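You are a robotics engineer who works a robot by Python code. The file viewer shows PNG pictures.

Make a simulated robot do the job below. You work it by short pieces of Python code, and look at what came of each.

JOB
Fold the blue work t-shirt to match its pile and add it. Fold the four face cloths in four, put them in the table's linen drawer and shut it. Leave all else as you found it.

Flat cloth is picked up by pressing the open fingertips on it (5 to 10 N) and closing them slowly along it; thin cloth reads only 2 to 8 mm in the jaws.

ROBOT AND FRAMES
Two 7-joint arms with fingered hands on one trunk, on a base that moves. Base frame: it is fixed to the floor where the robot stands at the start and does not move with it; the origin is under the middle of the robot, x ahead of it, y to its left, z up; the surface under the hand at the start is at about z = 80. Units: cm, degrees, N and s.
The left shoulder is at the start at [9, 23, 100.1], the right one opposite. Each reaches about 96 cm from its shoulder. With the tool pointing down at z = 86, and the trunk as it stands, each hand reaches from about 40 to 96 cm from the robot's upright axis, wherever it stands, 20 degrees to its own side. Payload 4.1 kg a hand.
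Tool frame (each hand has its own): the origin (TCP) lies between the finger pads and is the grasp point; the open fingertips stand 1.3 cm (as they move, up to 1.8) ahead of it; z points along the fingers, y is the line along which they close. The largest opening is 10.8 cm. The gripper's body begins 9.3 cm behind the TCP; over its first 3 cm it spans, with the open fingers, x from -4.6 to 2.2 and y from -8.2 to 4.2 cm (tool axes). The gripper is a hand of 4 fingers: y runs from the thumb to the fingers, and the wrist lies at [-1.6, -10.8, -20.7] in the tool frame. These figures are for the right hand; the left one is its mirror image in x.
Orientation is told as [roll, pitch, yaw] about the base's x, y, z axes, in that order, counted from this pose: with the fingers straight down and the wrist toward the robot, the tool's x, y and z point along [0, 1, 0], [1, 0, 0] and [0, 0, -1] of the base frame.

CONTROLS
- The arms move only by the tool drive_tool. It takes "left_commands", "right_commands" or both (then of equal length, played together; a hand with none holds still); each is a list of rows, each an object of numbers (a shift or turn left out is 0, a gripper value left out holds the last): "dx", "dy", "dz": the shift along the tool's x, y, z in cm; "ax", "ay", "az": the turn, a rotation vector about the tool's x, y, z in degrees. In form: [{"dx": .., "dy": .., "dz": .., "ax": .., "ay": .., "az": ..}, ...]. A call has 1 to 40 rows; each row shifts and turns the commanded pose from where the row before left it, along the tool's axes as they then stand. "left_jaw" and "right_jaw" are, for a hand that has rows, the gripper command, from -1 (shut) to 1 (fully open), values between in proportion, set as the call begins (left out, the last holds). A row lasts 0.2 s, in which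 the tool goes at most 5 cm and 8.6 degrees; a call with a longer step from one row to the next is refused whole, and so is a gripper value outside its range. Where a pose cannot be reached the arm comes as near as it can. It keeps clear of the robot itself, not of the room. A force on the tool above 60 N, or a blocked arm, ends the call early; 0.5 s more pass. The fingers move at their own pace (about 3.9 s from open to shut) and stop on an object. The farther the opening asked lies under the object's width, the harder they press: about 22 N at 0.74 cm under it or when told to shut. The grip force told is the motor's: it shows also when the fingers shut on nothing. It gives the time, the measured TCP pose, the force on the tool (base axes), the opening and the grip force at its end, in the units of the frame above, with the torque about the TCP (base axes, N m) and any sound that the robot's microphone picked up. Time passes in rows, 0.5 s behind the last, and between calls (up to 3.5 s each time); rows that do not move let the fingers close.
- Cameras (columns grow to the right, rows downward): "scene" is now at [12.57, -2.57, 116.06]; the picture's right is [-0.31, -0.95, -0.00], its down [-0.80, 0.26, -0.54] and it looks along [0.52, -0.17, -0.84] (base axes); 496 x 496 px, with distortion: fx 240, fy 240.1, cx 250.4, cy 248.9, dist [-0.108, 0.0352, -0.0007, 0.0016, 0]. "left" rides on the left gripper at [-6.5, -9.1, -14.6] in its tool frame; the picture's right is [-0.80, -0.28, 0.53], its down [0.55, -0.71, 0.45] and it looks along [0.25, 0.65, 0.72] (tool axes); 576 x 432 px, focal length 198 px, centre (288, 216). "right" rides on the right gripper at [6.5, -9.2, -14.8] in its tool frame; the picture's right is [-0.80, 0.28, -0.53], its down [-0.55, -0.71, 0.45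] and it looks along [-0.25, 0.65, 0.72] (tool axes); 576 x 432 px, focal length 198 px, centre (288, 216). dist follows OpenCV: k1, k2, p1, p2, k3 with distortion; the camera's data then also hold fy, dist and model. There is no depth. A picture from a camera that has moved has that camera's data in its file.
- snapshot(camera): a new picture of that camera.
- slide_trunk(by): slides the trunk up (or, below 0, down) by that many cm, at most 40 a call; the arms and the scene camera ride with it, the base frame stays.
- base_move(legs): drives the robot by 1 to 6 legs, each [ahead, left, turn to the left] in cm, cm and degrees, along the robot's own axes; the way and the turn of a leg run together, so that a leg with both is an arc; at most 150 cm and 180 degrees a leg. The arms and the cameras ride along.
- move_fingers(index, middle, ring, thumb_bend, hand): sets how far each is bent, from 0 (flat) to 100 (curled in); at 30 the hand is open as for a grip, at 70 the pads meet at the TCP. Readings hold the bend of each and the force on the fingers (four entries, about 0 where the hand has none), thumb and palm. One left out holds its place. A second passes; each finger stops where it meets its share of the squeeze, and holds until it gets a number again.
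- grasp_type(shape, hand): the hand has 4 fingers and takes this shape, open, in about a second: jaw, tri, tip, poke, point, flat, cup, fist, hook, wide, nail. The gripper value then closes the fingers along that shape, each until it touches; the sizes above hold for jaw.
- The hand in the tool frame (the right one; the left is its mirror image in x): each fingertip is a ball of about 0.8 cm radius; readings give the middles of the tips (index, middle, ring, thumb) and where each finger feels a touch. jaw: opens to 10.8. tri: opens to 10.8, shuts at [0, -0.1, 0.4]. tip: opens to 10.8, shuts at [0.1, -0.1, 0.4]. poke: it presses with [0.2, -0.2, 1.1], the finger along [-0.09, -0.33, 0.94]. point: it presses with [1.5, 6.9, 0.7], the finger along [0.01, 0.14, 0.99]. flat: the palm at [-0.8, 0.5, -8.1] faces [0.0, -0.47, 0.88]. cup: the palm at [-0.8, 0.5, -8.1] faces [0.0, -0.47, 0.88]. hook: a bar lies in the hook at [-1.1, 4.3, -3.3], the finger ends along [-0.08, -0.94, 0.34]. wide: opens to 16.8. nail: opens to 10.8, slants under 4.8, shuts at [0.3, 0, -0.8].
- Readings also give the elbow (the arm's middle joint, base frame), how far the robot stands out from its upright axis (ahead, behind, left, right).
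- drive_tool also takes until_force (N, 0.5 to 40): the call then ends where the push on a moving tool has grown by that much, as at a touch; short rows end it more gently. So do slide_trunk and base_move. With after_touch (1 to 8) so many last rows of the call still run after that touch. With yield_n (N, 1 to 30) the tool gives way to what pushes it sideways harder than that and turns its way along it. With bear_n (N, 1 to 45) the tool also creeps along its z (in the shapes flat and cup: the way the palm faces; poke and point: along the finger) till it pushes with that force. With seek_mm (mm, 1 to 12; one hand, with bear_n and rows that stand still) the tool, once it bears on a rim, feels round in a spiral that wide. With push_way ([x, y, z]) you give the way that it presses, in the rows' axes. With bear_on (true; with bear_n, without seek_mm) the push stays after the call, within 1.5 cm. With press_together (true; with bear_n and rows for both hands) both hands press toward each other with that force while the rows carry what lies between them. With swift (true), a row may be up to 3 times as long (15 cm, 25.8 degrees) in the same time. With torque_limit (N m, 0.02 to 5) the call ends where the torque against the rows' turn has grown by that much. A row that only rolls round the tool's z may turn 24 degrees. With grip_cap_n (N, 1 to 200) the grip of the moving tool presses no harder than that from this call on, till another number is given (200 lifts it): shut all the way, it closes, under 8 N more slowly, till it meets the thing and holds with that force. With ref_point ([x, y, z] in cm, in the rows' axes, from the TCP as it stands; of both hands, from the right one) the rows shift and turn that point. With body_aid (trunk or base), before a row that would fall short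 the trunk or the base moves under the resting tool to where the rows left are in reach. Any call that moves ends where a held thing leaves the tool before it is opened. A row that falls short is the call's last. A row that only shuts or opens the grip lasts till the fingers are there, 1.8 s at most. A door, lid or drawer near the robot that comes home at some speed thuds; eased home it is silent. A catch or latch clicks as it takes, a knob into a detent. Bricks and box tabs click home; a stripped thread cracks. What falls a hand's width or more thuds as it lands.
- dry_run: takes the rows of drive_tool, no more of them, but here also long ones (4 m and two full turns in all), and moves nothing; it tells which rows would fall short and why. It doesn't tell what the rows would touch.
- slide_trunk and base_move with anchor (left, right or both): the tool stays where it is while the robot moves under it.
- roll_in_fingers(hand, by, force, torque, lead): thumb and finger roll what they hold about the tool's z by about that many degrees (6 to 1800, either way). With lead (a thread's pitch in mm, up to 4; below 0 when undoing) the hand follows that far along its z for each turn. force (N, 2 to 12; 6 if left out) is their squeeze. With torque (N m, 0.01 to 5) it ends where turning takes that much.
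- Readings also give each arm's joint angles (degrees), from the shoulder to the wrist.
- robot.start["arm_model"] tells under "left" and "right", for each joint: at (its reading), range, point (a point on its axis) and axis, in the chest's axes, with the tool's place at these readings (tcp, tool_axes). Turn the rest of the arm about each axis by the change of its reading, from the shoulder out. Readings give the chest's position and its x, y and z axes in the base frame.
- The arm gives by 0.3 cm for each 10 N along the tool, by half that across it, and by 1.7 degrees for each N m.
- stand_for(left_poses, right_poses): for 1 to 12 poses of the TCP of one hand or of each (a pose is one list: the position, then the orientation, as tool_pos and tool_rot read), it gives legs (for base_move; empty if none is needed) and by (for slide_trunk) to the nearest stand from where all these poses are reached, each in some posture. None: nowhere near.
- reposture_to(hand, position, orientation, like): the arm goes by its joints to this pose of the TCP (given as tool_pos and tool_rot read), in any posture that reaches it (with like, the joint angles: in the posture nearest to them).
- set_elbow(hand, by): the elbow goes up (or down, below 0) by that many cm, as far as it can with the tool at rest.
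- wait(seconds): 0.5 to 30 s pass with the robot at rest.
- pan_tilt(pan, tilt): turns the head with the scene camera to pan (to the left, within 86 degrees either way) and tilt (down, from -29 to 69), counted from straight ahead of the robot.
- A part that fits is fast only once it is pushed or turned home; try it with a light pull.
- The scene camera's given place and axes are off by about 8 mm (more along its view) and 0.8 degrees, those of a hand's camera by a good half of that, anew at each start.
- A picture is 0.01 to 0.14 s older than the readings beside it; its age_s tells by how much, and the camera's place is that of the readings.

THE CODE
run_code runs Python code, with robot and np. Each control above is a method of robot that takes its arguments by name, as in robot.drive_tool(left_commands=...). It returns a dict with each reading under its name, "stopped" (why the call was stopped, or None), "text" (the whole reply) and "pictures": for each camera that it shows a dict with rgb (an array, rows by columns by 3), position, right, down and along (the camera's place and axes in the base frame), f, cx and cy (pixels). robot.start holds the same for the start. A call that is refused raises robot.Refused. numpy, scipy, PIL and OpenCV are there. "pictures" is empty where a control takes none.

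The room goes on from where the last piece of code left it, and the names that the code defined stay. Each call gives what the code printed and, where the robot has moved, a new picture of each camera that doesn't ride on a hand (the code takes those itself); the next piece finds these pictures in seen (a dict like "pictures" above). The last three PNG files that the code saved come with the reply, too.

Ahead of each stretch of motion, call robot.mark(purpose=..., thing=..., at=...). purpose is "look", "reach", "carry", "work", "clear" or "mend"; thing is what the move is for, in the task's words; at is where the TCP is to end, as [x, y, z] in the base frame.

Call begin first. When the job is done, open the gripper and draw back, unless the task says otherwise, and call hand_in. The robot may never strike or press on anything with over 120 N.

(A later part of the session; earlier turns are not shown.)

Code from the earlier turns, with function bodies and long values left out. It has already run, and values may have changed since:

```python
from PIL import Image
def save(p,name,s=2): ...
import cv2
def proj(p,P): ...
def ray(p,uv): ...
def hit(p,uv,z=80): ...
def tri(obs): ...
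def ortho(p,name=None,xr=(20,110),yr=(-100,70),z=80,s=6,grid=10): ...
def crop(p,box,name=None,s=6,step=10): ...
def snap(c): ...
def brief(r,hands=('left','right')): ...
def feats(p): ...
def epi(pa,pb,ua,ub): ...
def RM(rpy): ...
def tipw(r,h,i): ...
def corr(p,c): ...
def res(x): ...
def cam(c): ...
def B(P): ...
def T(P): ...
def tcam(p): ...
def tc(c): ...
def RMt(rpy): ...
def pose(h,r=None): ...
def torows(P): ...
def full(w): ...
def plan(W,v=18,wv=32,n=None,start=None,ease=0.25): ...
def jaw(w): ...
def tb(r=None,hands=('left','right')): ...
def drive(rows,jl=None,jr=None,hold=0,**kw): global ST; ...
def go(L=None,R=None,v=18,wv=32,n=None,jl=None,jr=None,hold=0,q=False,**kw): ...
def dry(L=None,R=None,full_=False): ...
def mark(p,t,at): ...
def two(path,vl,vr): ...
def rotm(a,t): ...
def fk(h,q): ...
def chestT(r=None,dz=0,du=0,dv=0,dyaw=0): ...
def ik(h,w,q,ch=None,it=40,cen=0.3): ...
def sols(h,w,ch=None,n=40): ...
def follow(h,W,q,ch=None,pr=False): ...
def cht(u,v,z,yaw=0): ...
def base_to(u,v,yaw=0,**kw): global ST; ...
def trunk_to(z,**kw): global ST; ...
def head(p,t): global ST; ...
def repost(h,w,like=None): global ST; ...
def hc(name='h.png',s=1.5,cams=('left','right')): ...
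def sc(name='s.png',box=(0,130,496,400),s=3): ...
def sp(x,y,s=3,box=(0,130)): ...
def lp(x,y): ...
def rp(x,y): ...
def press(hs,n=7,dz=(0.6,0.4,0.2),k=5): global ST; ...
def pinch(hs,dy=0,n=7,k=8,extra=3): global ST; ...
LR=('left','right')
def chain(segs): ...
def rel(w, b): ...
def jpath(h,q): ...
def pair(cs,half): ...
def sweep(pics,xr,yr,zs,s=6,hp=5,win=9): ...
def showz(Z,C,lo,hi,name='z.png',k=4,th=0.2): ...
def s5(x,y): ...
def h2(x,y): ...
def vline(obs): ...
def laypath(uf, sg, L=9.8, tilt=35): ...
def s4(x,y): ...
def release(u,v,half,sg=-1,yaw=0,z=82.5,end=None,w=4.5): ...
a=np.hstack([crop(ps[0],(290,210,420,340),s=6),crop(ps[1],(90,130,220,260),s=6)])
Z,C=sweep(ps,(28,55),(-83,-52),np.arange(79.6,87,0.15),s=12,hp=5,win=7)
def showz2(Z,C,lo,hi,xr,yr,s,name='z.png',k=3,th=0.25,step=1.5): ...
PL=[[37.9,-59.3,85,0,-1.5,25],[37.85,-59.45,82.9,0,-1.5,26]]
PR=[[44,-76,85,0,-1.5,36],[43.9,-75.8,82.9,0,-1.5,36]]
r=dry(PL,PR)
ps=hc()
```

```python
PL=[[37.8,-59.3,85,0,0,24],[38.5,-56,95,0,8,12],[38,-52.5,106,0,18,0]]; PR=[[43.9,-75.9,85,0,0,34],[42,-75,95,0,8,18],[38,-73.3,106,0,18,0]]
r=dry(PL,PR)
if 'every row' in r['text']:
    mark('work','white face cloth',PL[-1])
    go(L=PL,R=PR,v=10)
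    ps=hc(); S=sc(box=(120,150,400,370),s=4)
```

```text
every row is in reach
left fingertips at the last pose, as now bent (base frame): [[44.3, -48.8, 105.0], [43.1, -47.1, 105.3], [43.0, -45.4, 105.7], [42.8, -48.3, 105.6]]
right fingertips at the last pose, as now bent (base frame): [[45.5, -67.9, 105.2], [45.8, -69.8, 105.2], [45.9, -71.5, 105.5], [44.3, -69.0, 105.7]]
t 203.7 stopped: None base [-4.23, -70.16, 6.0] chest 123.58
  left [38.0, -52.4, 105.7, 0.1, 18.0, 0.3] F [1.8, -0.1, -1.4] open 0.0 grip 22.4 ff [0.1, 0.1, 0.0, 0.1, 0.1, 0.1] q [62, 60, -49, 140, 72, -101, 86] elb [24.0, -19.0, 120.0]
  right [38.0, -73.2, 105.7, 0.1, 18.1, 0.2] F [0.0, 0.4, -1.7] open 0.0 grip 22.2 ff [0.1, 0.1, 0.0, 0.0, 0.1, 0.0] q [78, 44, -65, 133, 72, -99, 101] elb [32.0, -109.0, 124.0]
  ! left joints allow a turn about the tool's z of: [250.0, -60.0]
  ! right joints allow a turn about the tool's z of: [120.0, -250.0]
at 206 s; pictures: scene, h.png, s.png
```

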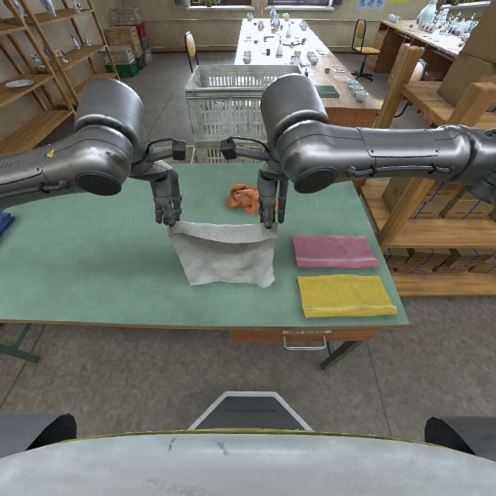

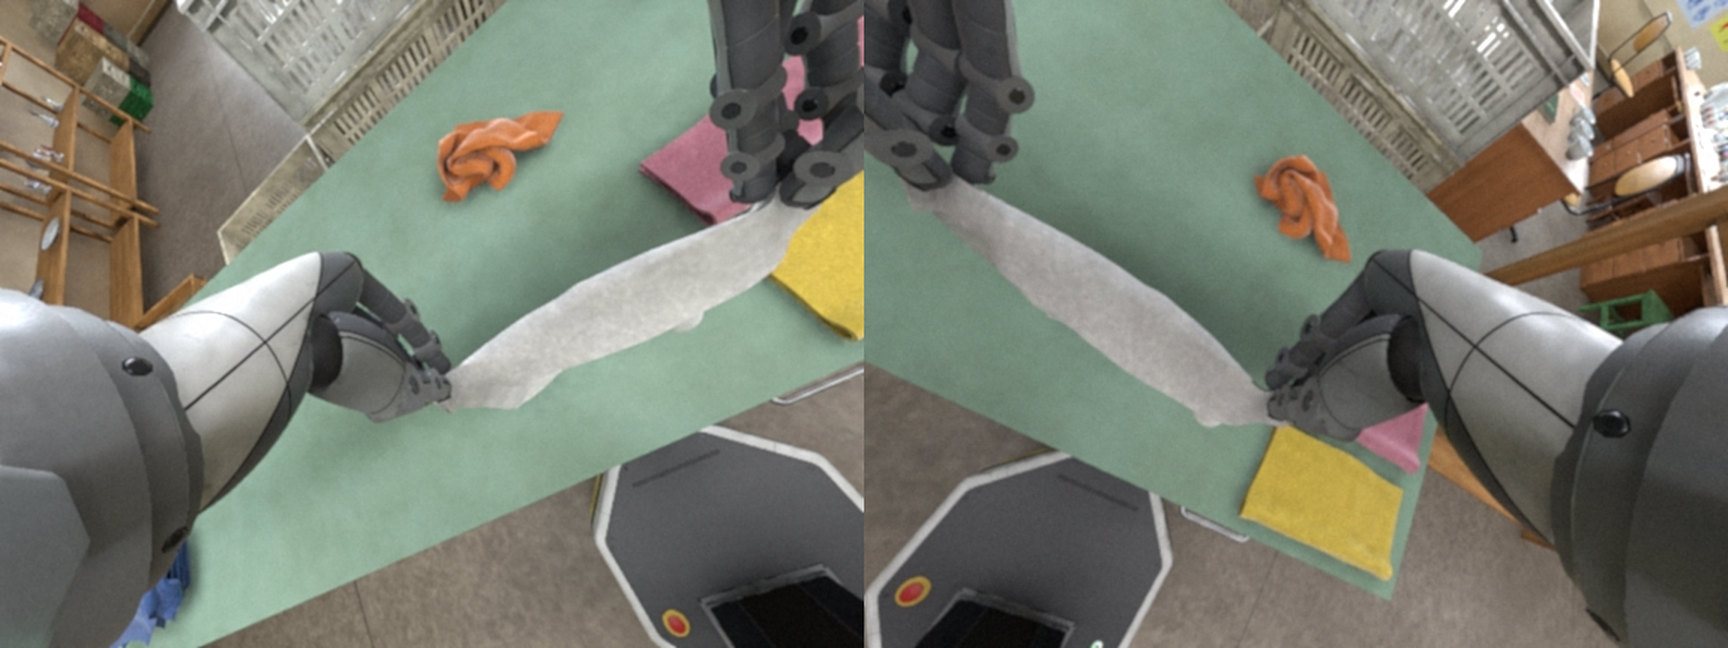

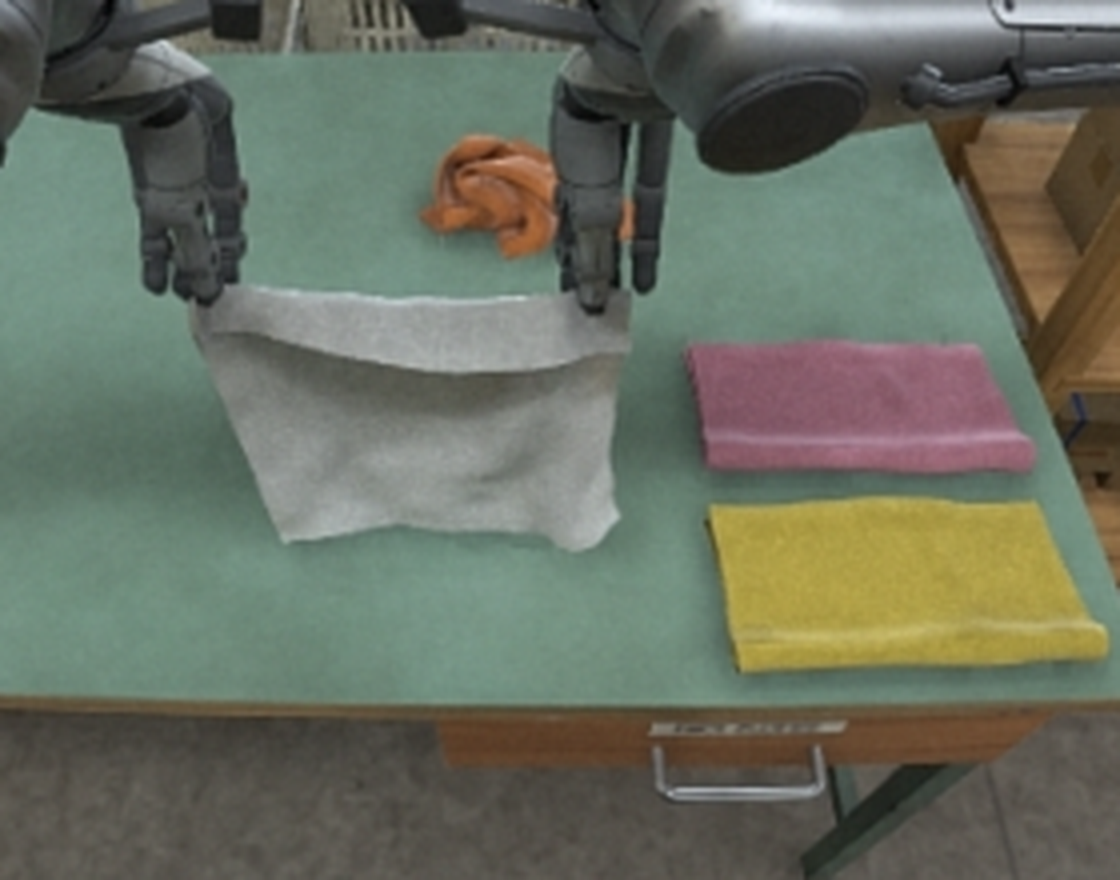

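```python
PL,PR=pair([(34.5,-62.5,104.3,28,0),(35.8,-62.5,101.3,28,0),(41,-62.5,98.8,25,0),(45,-62.5,95.3,22,0),(47.5,-62.5,92,22,0)],10.6)
r=dry(PL,PR)
if 'every row' in r['text']:
    mark('work','white face cloth',PL[-1])
    go(L=PL,R=PR,v=9)
    ps=hc(); S=sc(box=(120,150,400,370),s=4); ortho(S,'o.png',xr=(20,65),yr=(-85,-40),s=18,z=80.3,grid=5)
```

```text
every row is in reach
left fingertips at the last pose, as now bent (base frame): [[53.8, -47.3, 91.2], [52.4, -45.6, 91.8], [52.5, -43.9, 92.0], [52.4, -46.8, 91.9]]
right fingertips at the last pose, as now bent (base frame): [[55.0, -66.7, 91.4], [55.3, -68.6, 91.4], [55.3, -70.4, 91.9], [53.8, -67.9, 92.0]]
t 209.3 stopped: None base [-4.23, -70.16, 6.0] chest 123.58
  left [47.5, -52.0, 92.0, -0.1, 22.2, -0.3] F [0.8, -0.7, -0.2] open 0.0 grip 21.9 ff [0.0, 0.0, 0.0, 0.0, 0.1, 0.1] q [54, 51, -59, 115, 58, -88, 70] elb [25.0, -22.0, 113.0]
  right [47.5, -73.1, 92.0, -0.2, 22.1, -0.1] F [0.0, 0.1, -0.2] open 0.0 grip 22.0 ff [0.1, 0.0, 0.0, 0.0, 0.1, 0.0] q [69, 37, -73, 109, 60, -86, 85] elb [32.0, -107.0, 116.0]
  ! left joints allow a turn about the tool's z of: [160.0, -50.0]
  ! right joints allow a turn about the tool's z of: [60.0, -150.0]
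at 209 s; pictures: scene, h.png, s.png, o.png
```

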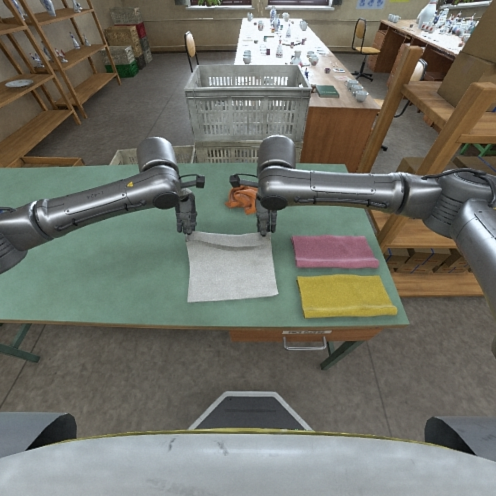

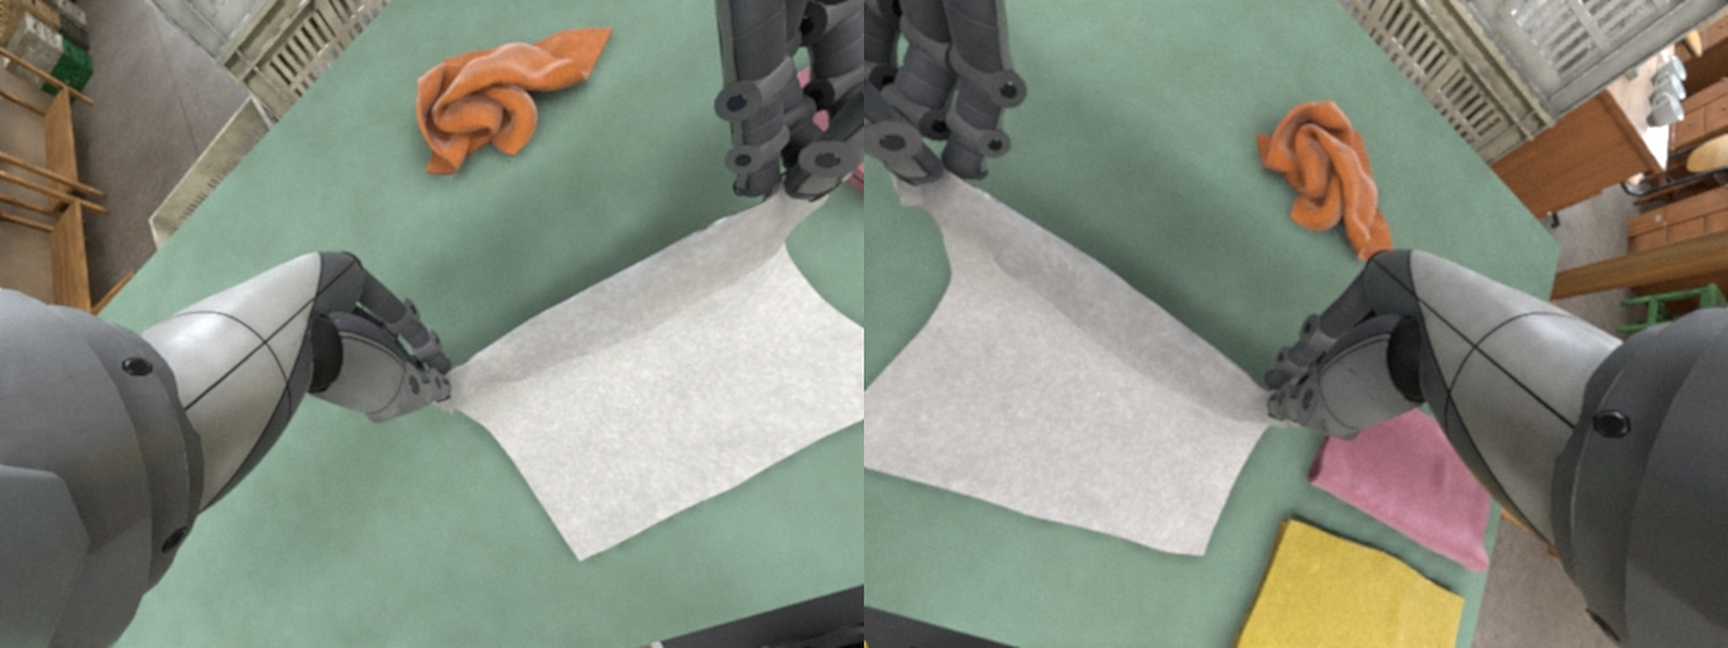

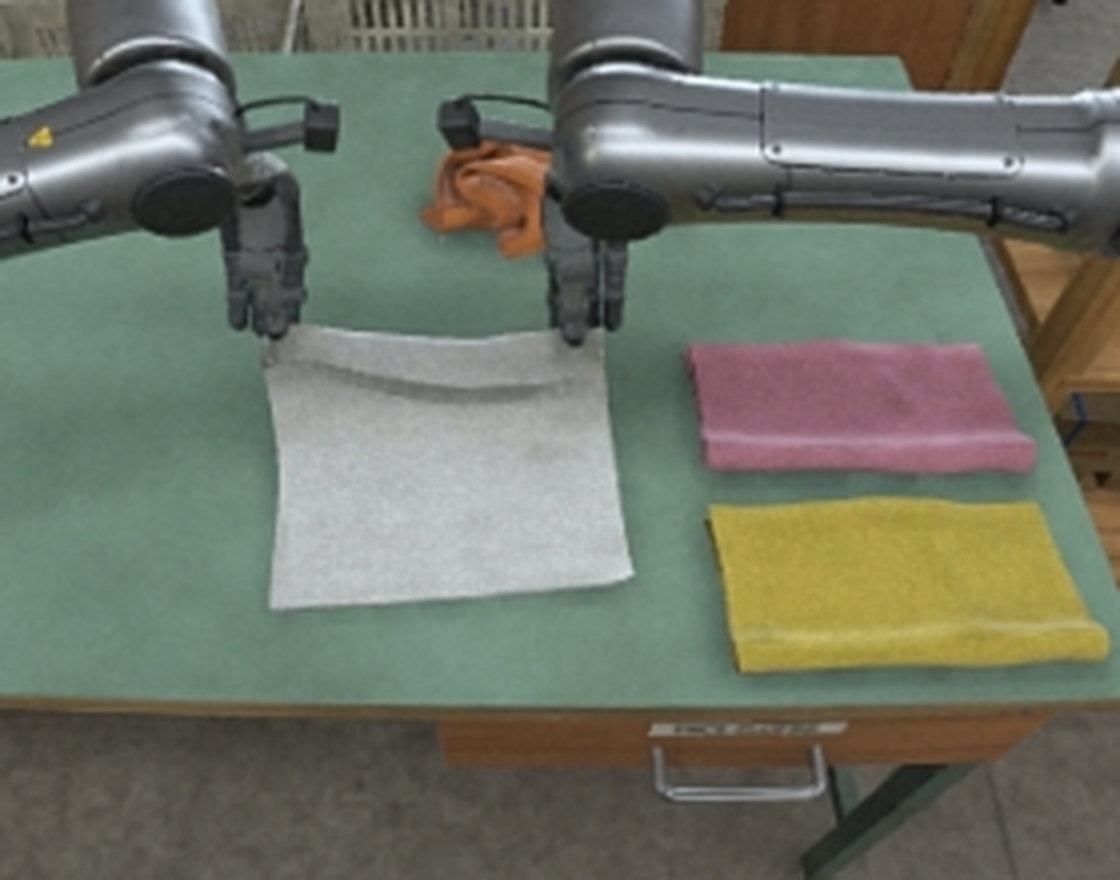

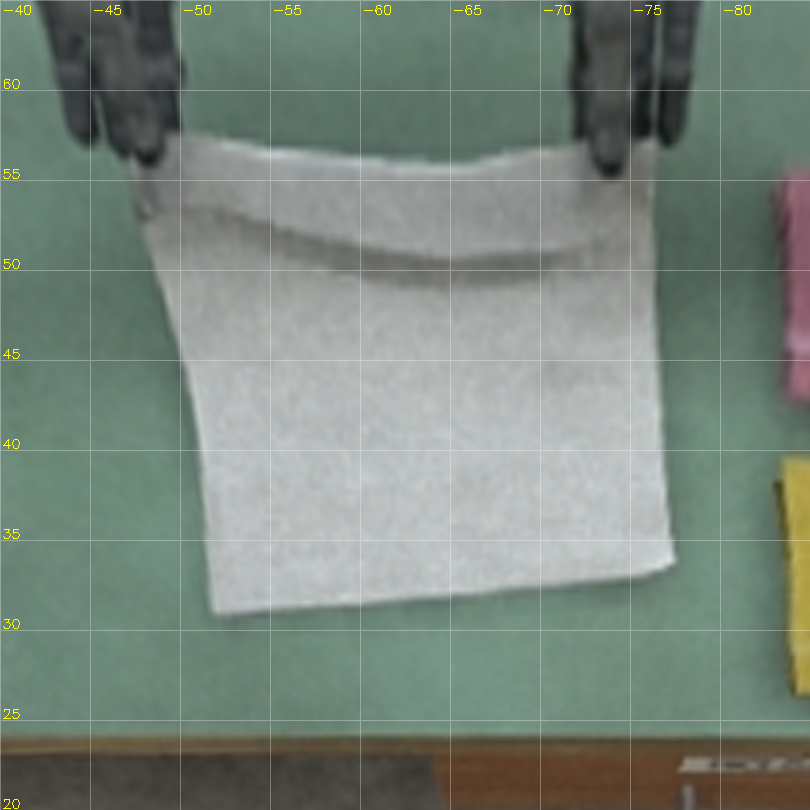

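```python
PL=[[42,-52.2,91,0,26,2],[35,-52.6,88.3,0,32,4],[31,-52.9,86,0,35,5]]; PR=[[43.3,-73.5,91,0,26,2],[38,-73.9,88.3,0,32,4],[34.8,-74.2,86.2,0,35,5]]
r=dry(PL,PR)
if 'every row' in r['text']:
    mark('work','white face cloth',PL[-1])
    go(L=PL,R=PR,v=8)
    ps=hc(); S=sc(box=(150,200,330,340),s=6); ortho(S,'o.png',xr=(20,65),yr=(-85,-40),s=18,z=80.3,grid=5)
```

```text
every row is in reach
left fingertips at the last pose, as now bent (base frame): [[37.4, -49.9, 85.0], [36.0, -48.3, 85.9], [36.0, -46.6, 86.0], [36.1, -49.5, 85.9]]
right fingertips at the last pose, as now bent (base frame): [[42.3, -69.1, 85.5], [42.7, -71.2, 85.6], [43.0, -72.7, 86.0], [41.3, -70.2, 86.5]]
t 212.4 stopped: None base [-4.23, -70.16, 6.0] chest 123.78
  left [31.0, -52.8, 86.0, 0.2, 34.9, 5.0] F [2.6, -2.1, 0.5] open 0.0 grip 21.9 ff [0.1, 0.1, 0.0, 0.0, 0.0, 0.0] q [43, 53, -62, 133, 59, -94, 87] elb [20.0, -20.0, 108.0]
  right [34.8, -74.2, 86.1, 0.5, 34.8, 4.9] F [-0.2, -0.6, 1.4] open 0.0 grip 22.0 ff [0.0, 0.0, 0.0, 0.0, 0.1, 0.1] q [61, 39, -76, 121, 64, -87, 88] elb [29.0, -109.0, 112.0]
  ! left joints allow a turn about the tool's z of: [250.0, -70.0]
  ! right joints allow a turn about the tool's z of: [140.0, -230.0]
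at 212 s; pictures: scene, h.png, s.png, o.png
```

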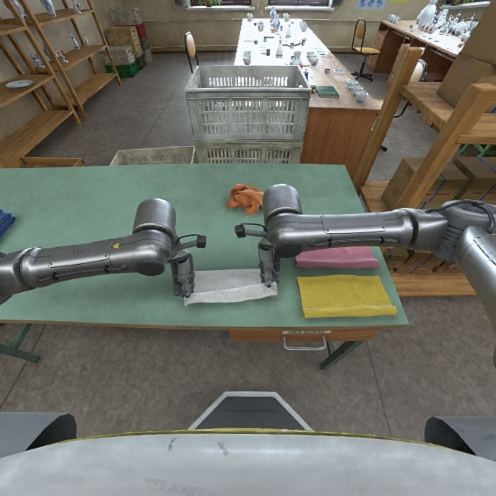

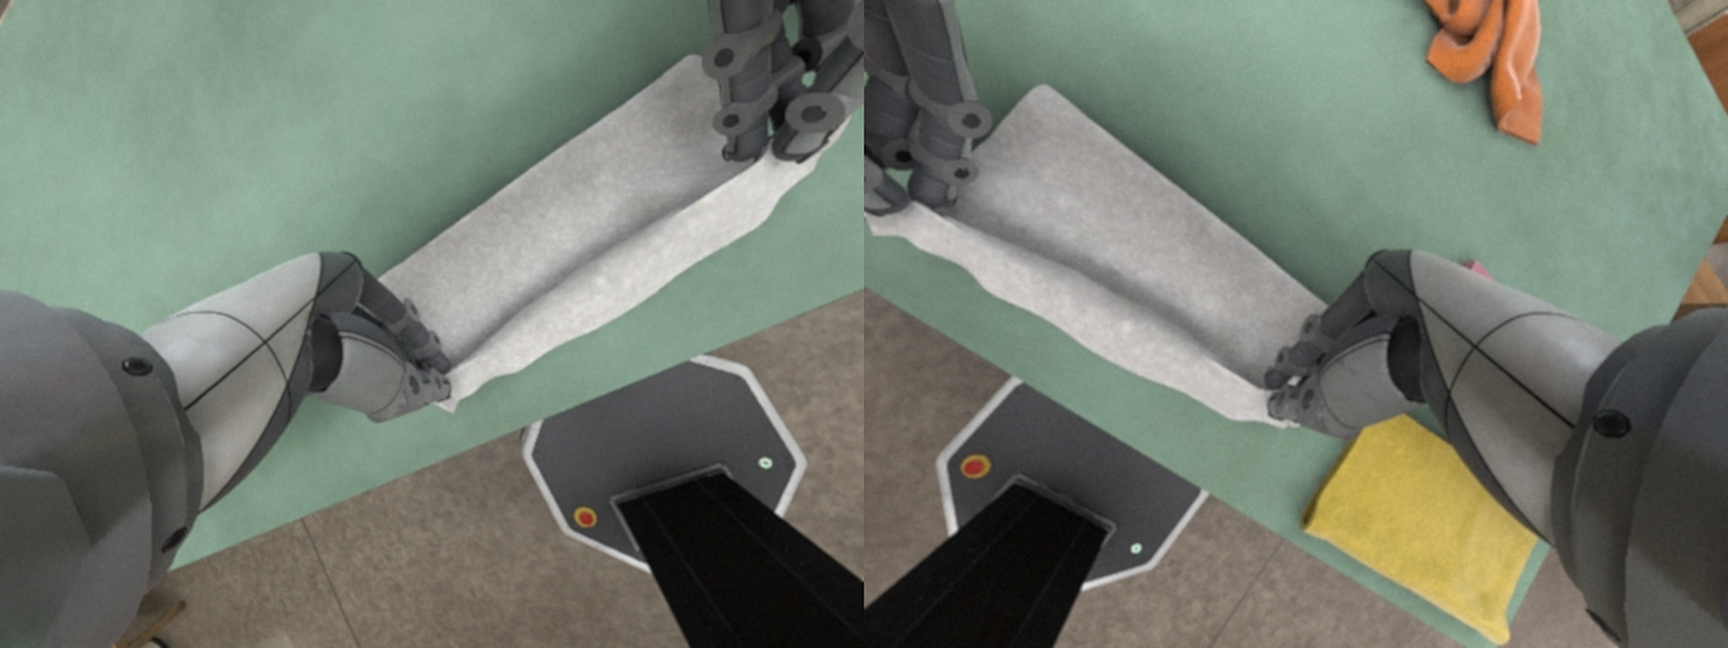

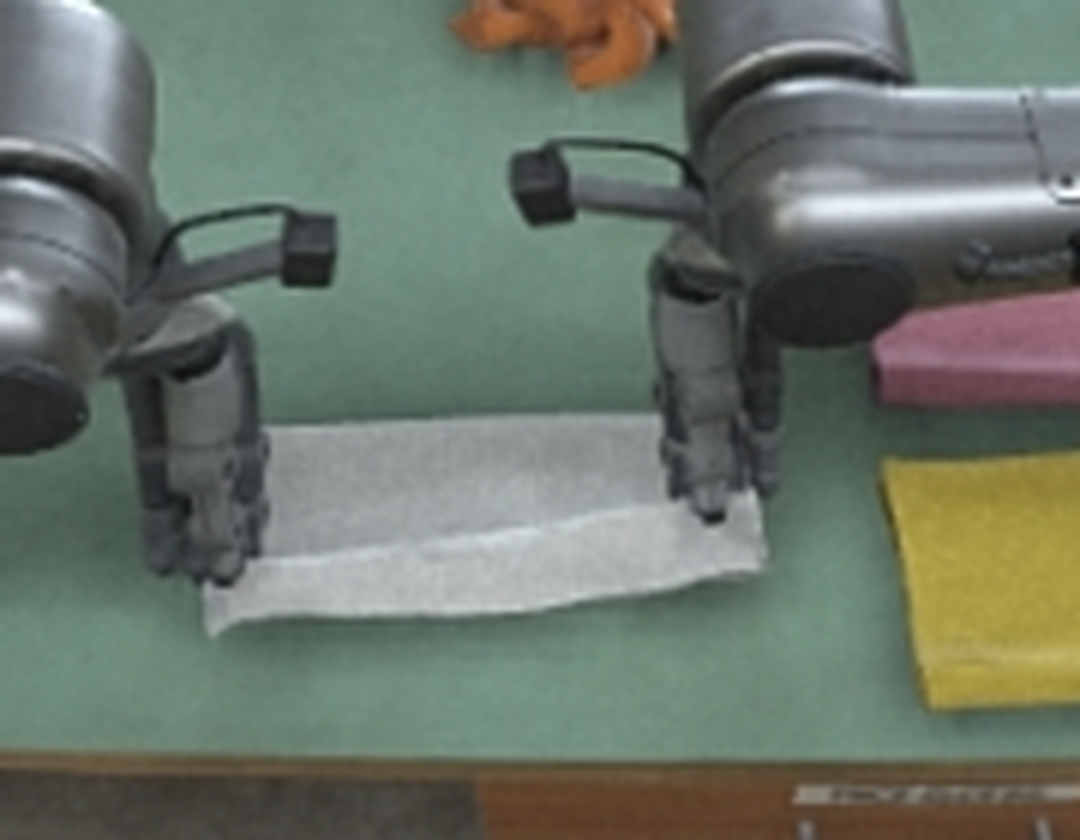

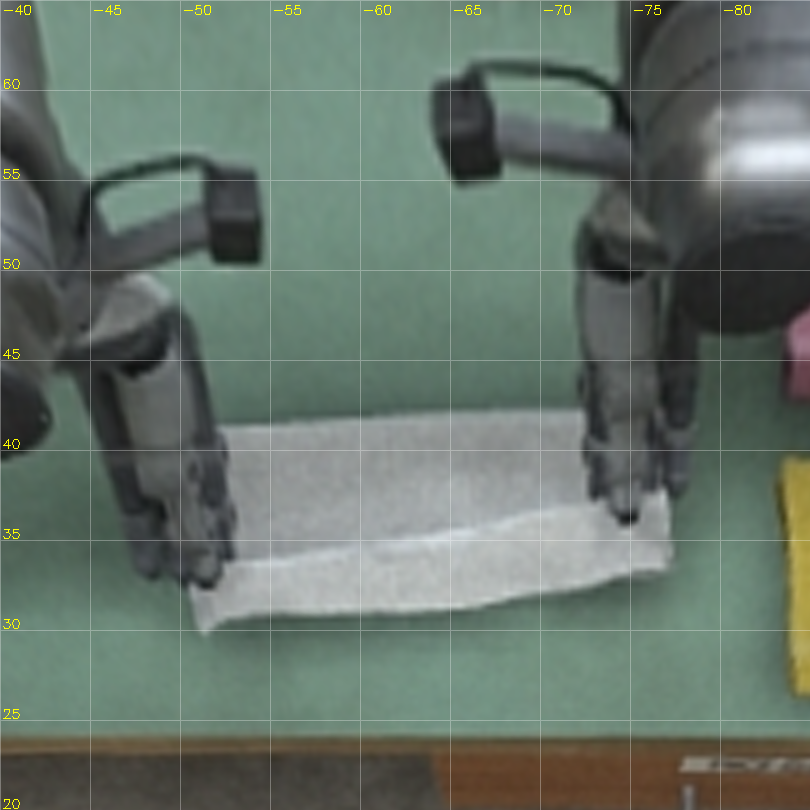

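```python
PL=[[31.8,-52.9,84,0,35,5],[33,-52.9,82.6,0,35,5]]; PR=[[35.7,-74.2,84,0,35,5],[37,-74.2,82.6,0,35,5]]
mark('work','white face cloth',PL[-1])
go(L=PL,R=PR,v=5)
ps=hc(); S=sc(box=(150,200,330,340),s=6); ortho(S,'o.png',xr=(20,65),yr=(-85,-40),s=18,z=80.6,grid=5)
```

```text
t 214.1 stopped: None base [-4.23, -70.16, 6.0] chest 123.78
  left [33.0, -52.9, 82.6, 0.2, 34.9, 5.0] F [1.7, 0.9, 1.0] open 0.0 grip 21.9 ff [0.1, 0.0, 0.0, 0.0, 0.1, 0.0] q [42, 51, -64, 127, 56, -91, 84] elb [20.0, -21.0, 107.0]
  right [37.0, -74.2, 82.7, -0.2, 34.9, 5.0] F [-0.6, -0.4, 1.1] open 0.0 grip 21.7 ff [0.0, 0.1, 0.0, 0.0, 0.0, 0.0] q [59, 37, -78, 114, 62, -84, 83] elb [29.0, -108.0, 110.0]
  ! left joints allow a turn about the tool's z of: [240.0, -60.0]
  ! right joints allow a turn about the tool's z of: [140.0, -160.0]
at 214 s; pictures: scene, h.png, s.png, o.png
```

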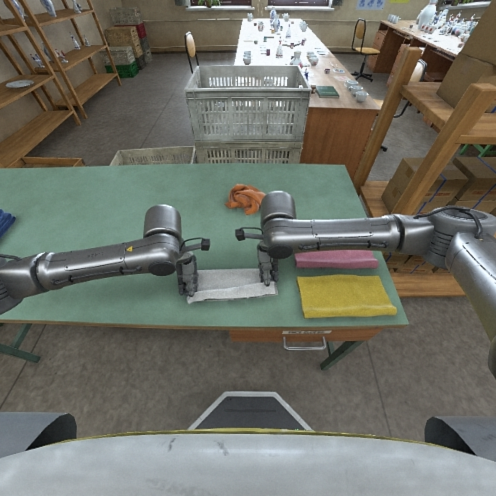

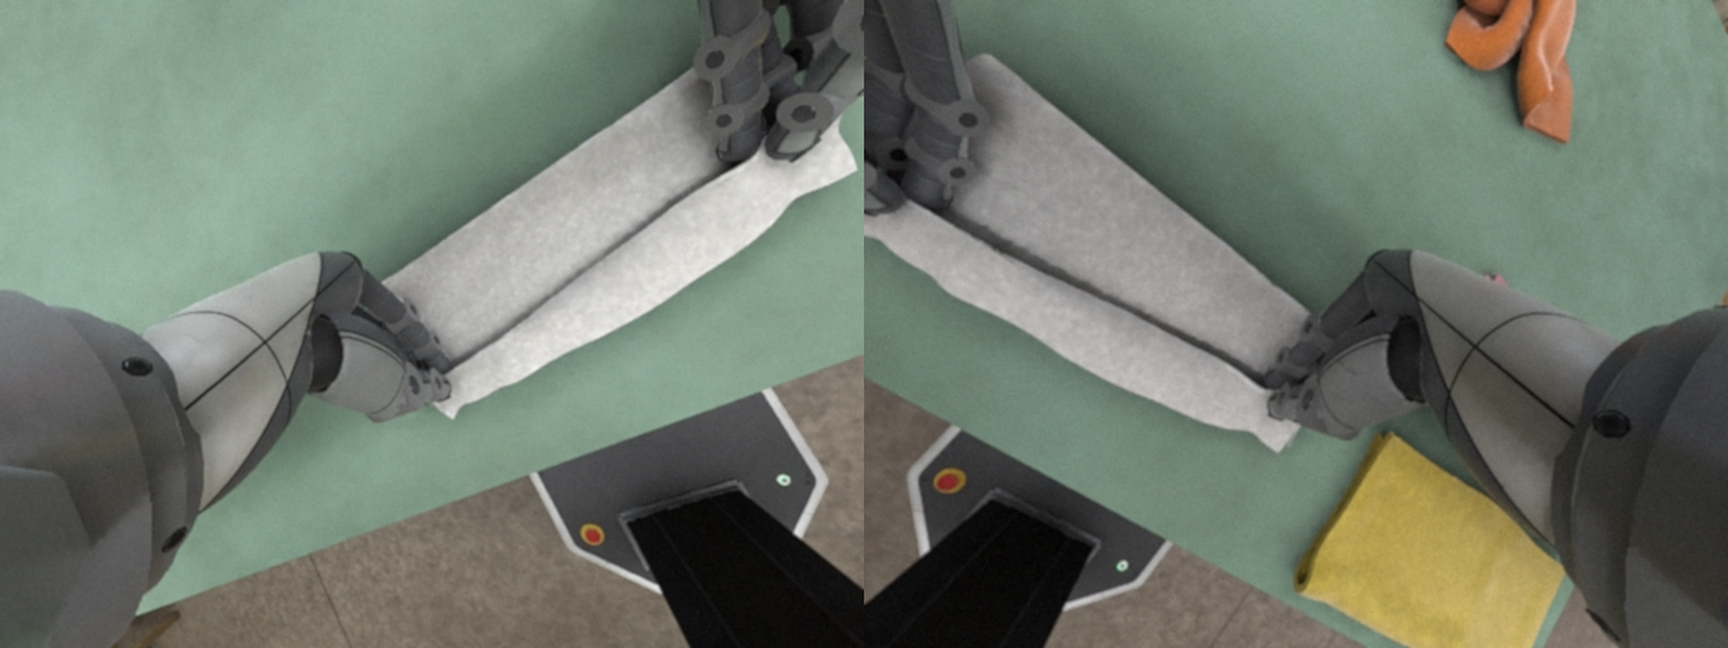

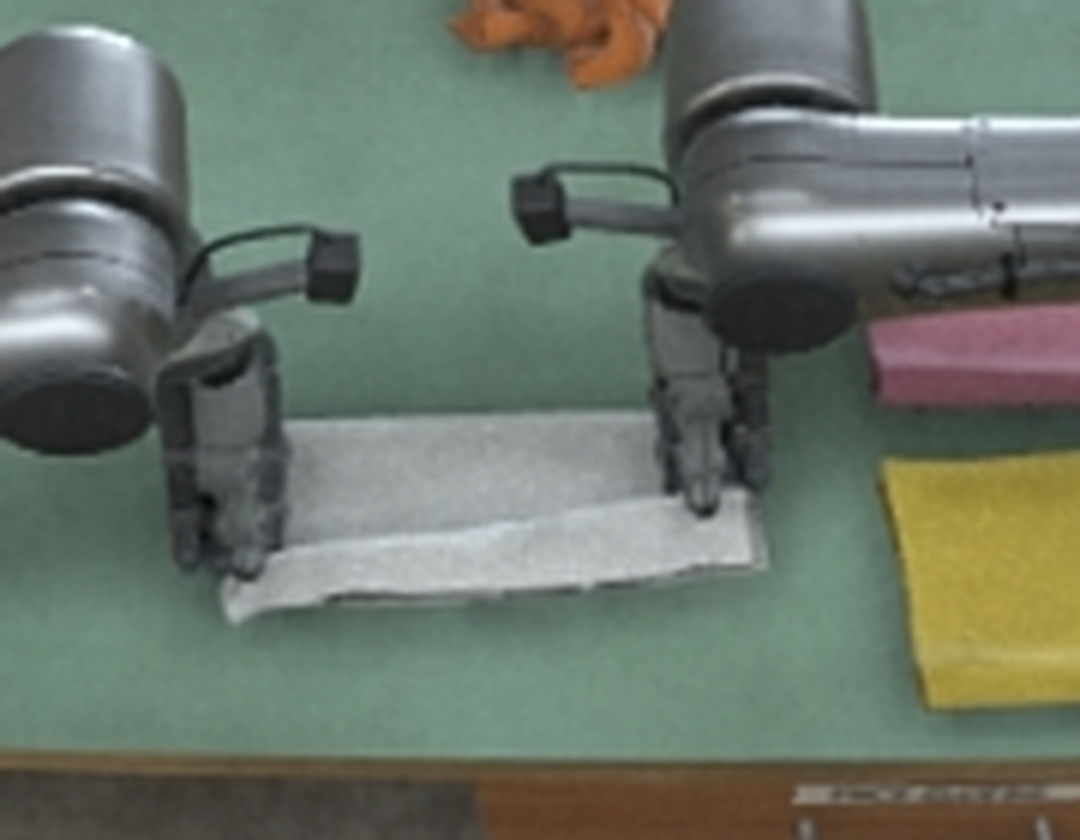

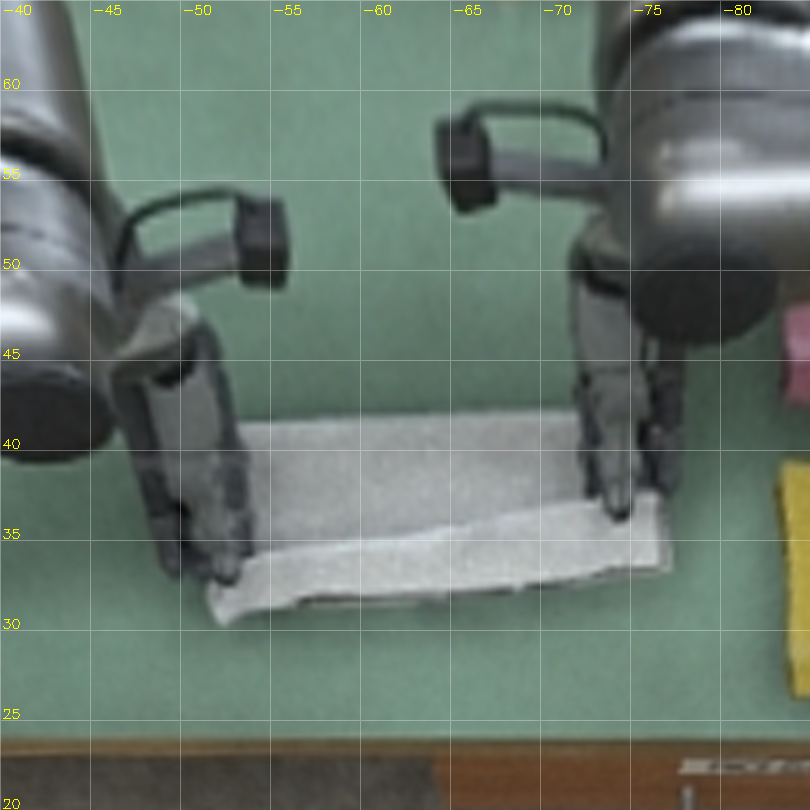

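```python
PL=[[37,-52.7,86.5,0,35,5],[44.5,-52,90,0,32,5],[45,-52,89.3,0,32,5],[39.5,-52.4,87.5,0,35,5],[36.4,-52.6,85,0,35,5],[36,-52.6,82.7,0,35,5]]
PR=[[40.5,-74,86.5,0,35,5],[47.3,-73.5,90,0,32,5],[47.8,-73.5,89.3,0,32,5],[43,-73.8,87.5,0,35,5],[40.1,-74,85,0,35,5],[39.8,-74,82.7,0,35,5]]
mark('mend','white face cloth',PL[-1])
go(L=PL,R=PR,v=8)
ps=hc(); S=sc(box=(150,200,330,340),s=6); ortho(S,'o.png',xr=(20,65),yr=(-85,-40),s=18,z=80.6,grid=5)
```

```text
t 218.2 stopped: None base [-4.23, -70.16, 6.0] chest 123.75
  left [36.0, -52.6, 82.7, -0.3, 35.3, 5.0] F [1.8, -0.5, 1.2] open 0.0 grip 22.4 ff [0.0, 0.0, 0.1, 0.1, 0.0, 0.1] q [44, 50, -63, 121, 59, -89, 80] elb [21.0, -21.0, 108.0]
  right [39.8, -74.1, 82.6, 0.0, 35.2, 5.1] F [-0.7, 0.6, 1.5] open 0.0 grip 21.7 ff [0.0, 0.0, 0.0, 0.1, 0.0, 0.1] q [61, 36, -77, 108, 64, -83, 79] elb [30.0, -107.0, 111.0]
  ! left joints allow a turn about the tool's z of: [230.0, -60.0]
  ! right joints allow a turn about the tool's z of: [70.0, -140.0]
at 218 s; pictures: scene, h.png, s.png, o.png
```

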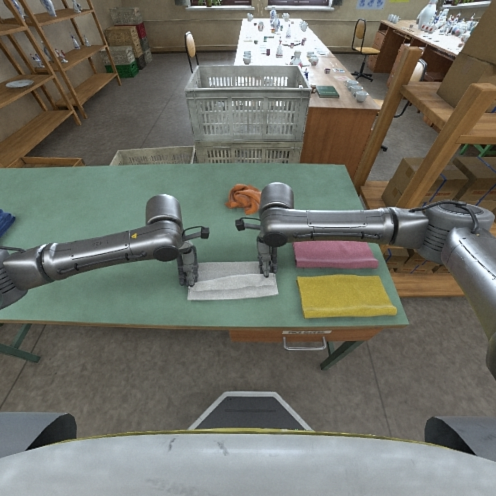

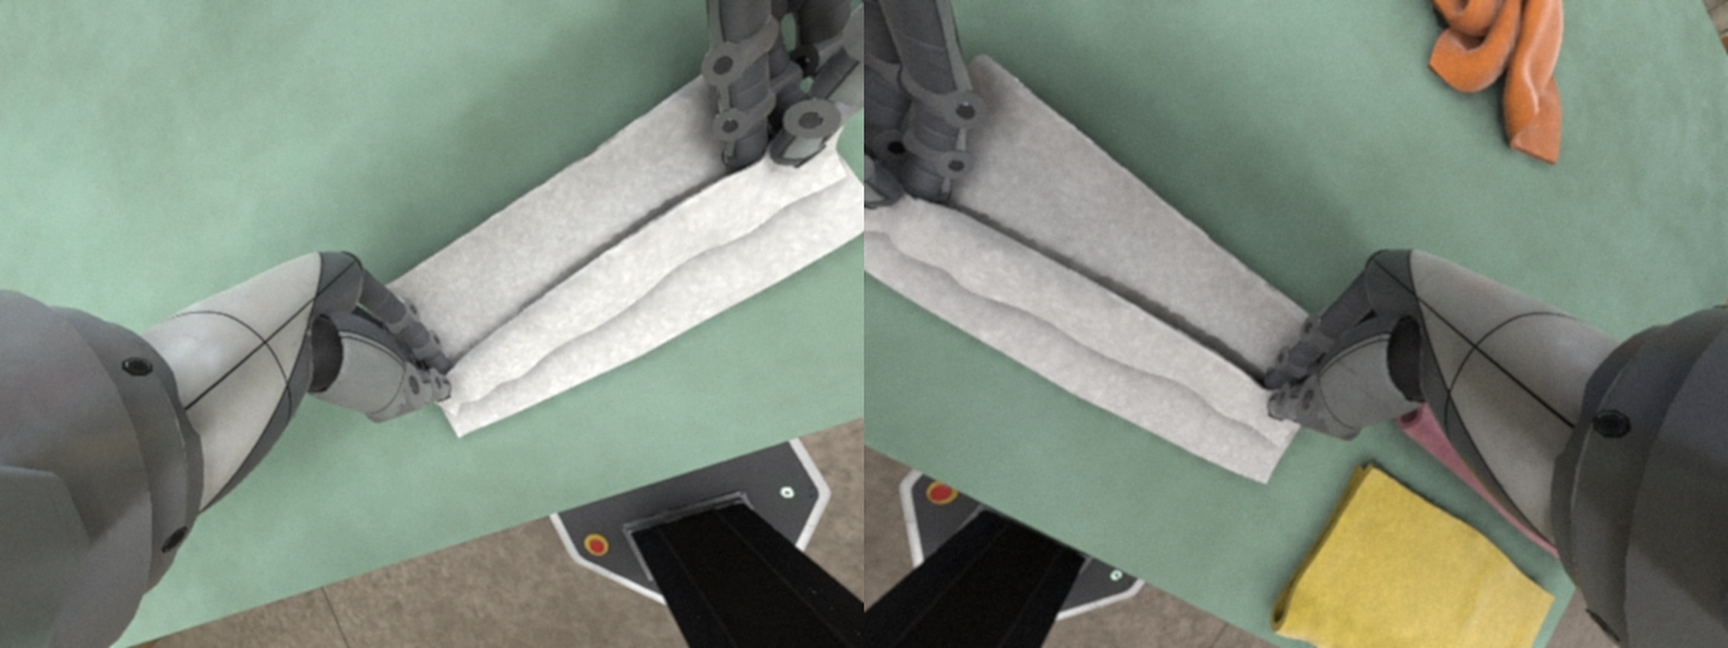

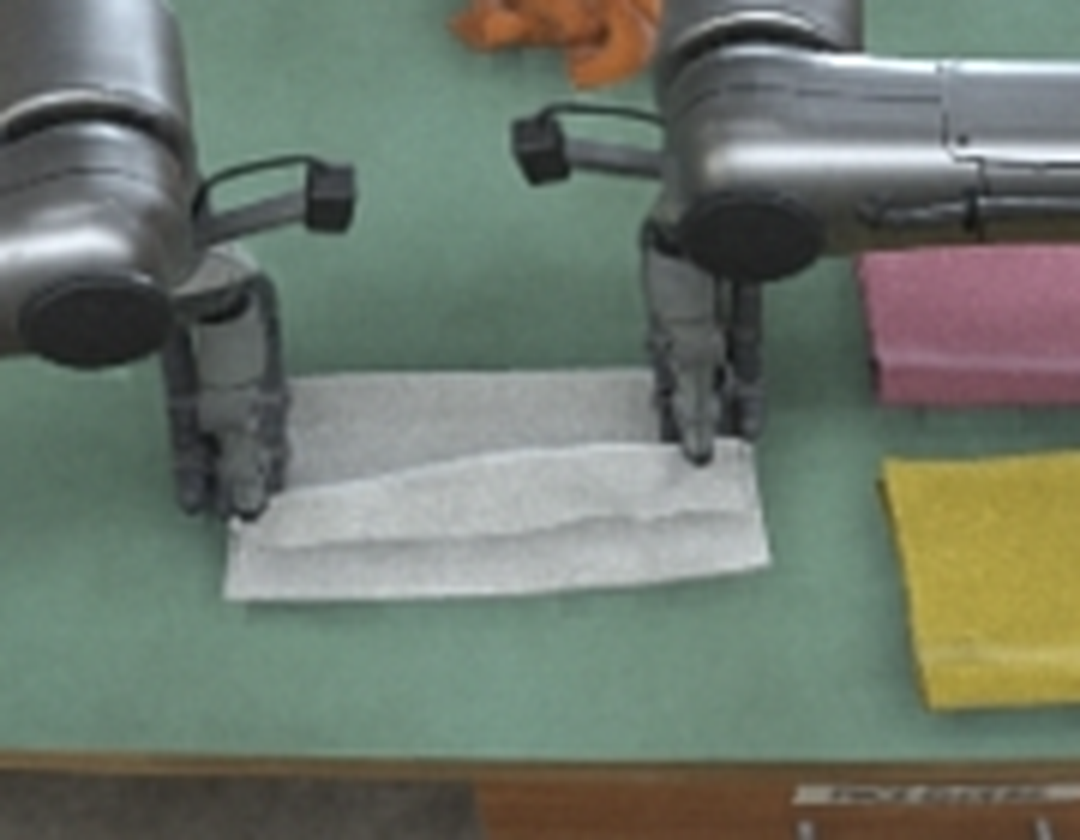

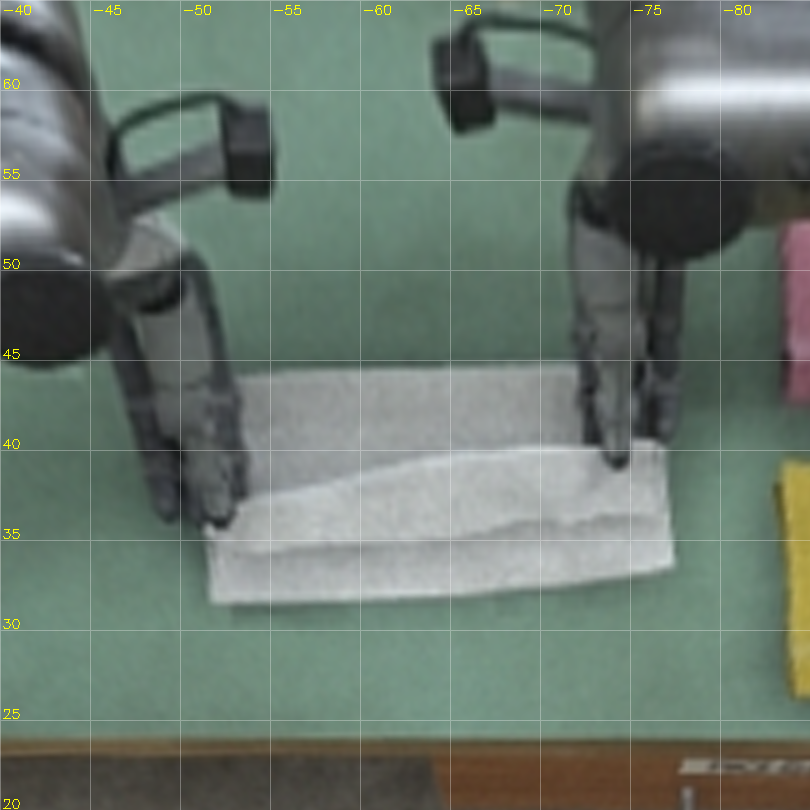

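```python
PL=[[34.8,-52.6,83.2,0,33,5],[33.2,-52.6,84,0,30,5],[33.5,-51,88,0,22,3],[42,-46,95,0,8,0]]
PR=[[38.6,-74,83.2,0,33,5],[37,-74,84,0,30,5],[37.5,-75.5,88,0,22,3],[46,-82,95,0,8,0]]
mark('clear','white face cloth',PL[-1])
drive(chain([({'left':PL[:2],'right':PR[:2]},dict(n=6)),({'left':PL[2:],'right':PR[2:]},dict(v=14))]),jl=3,jr=3); tb()
ps=hc(); S=sc(box=(150,160,330,340),s=5); ortho(S,'o.png',xr=(20,65),yr=(-85,-40),s=18,z=80.6,grid=5)
```

```text
t 221.5 stopped: None base [-4.23, -70.16, 6.0] chest 123.82
  left [41.9, -45.9, 95.0, -0.0, 8.0, 0.2] F [0.5, 0.2, -1.6] open 2.98 grip 0.1 ff [0.0, 0.0, 0.0, 0.1, 0.0, 0.1] q [44, 66, -57, 136, 43, -83, 77] elb [17.0, -15.0, 115.0]
  right [46.0, -82.0, 95.0, 0.0, 7.9, 0.2] F [0.1, 0.2, 0.9] open 3.07 grip 0.1 ff [0.1, 0.0, 0.1, 0.1, 0.1, 0.0] q [63, 53, -73, 127, 44, -84, 89] elb [27.0, -116.0, 117.0]
  ! left joints allow a turn about the tool's z of: [250.0, -90.0]
  ! right joints allow a turn about the tool's z of: [90.0, -250.0]
at 222 s; pictures: scene, h.png, s.png, o.png
```

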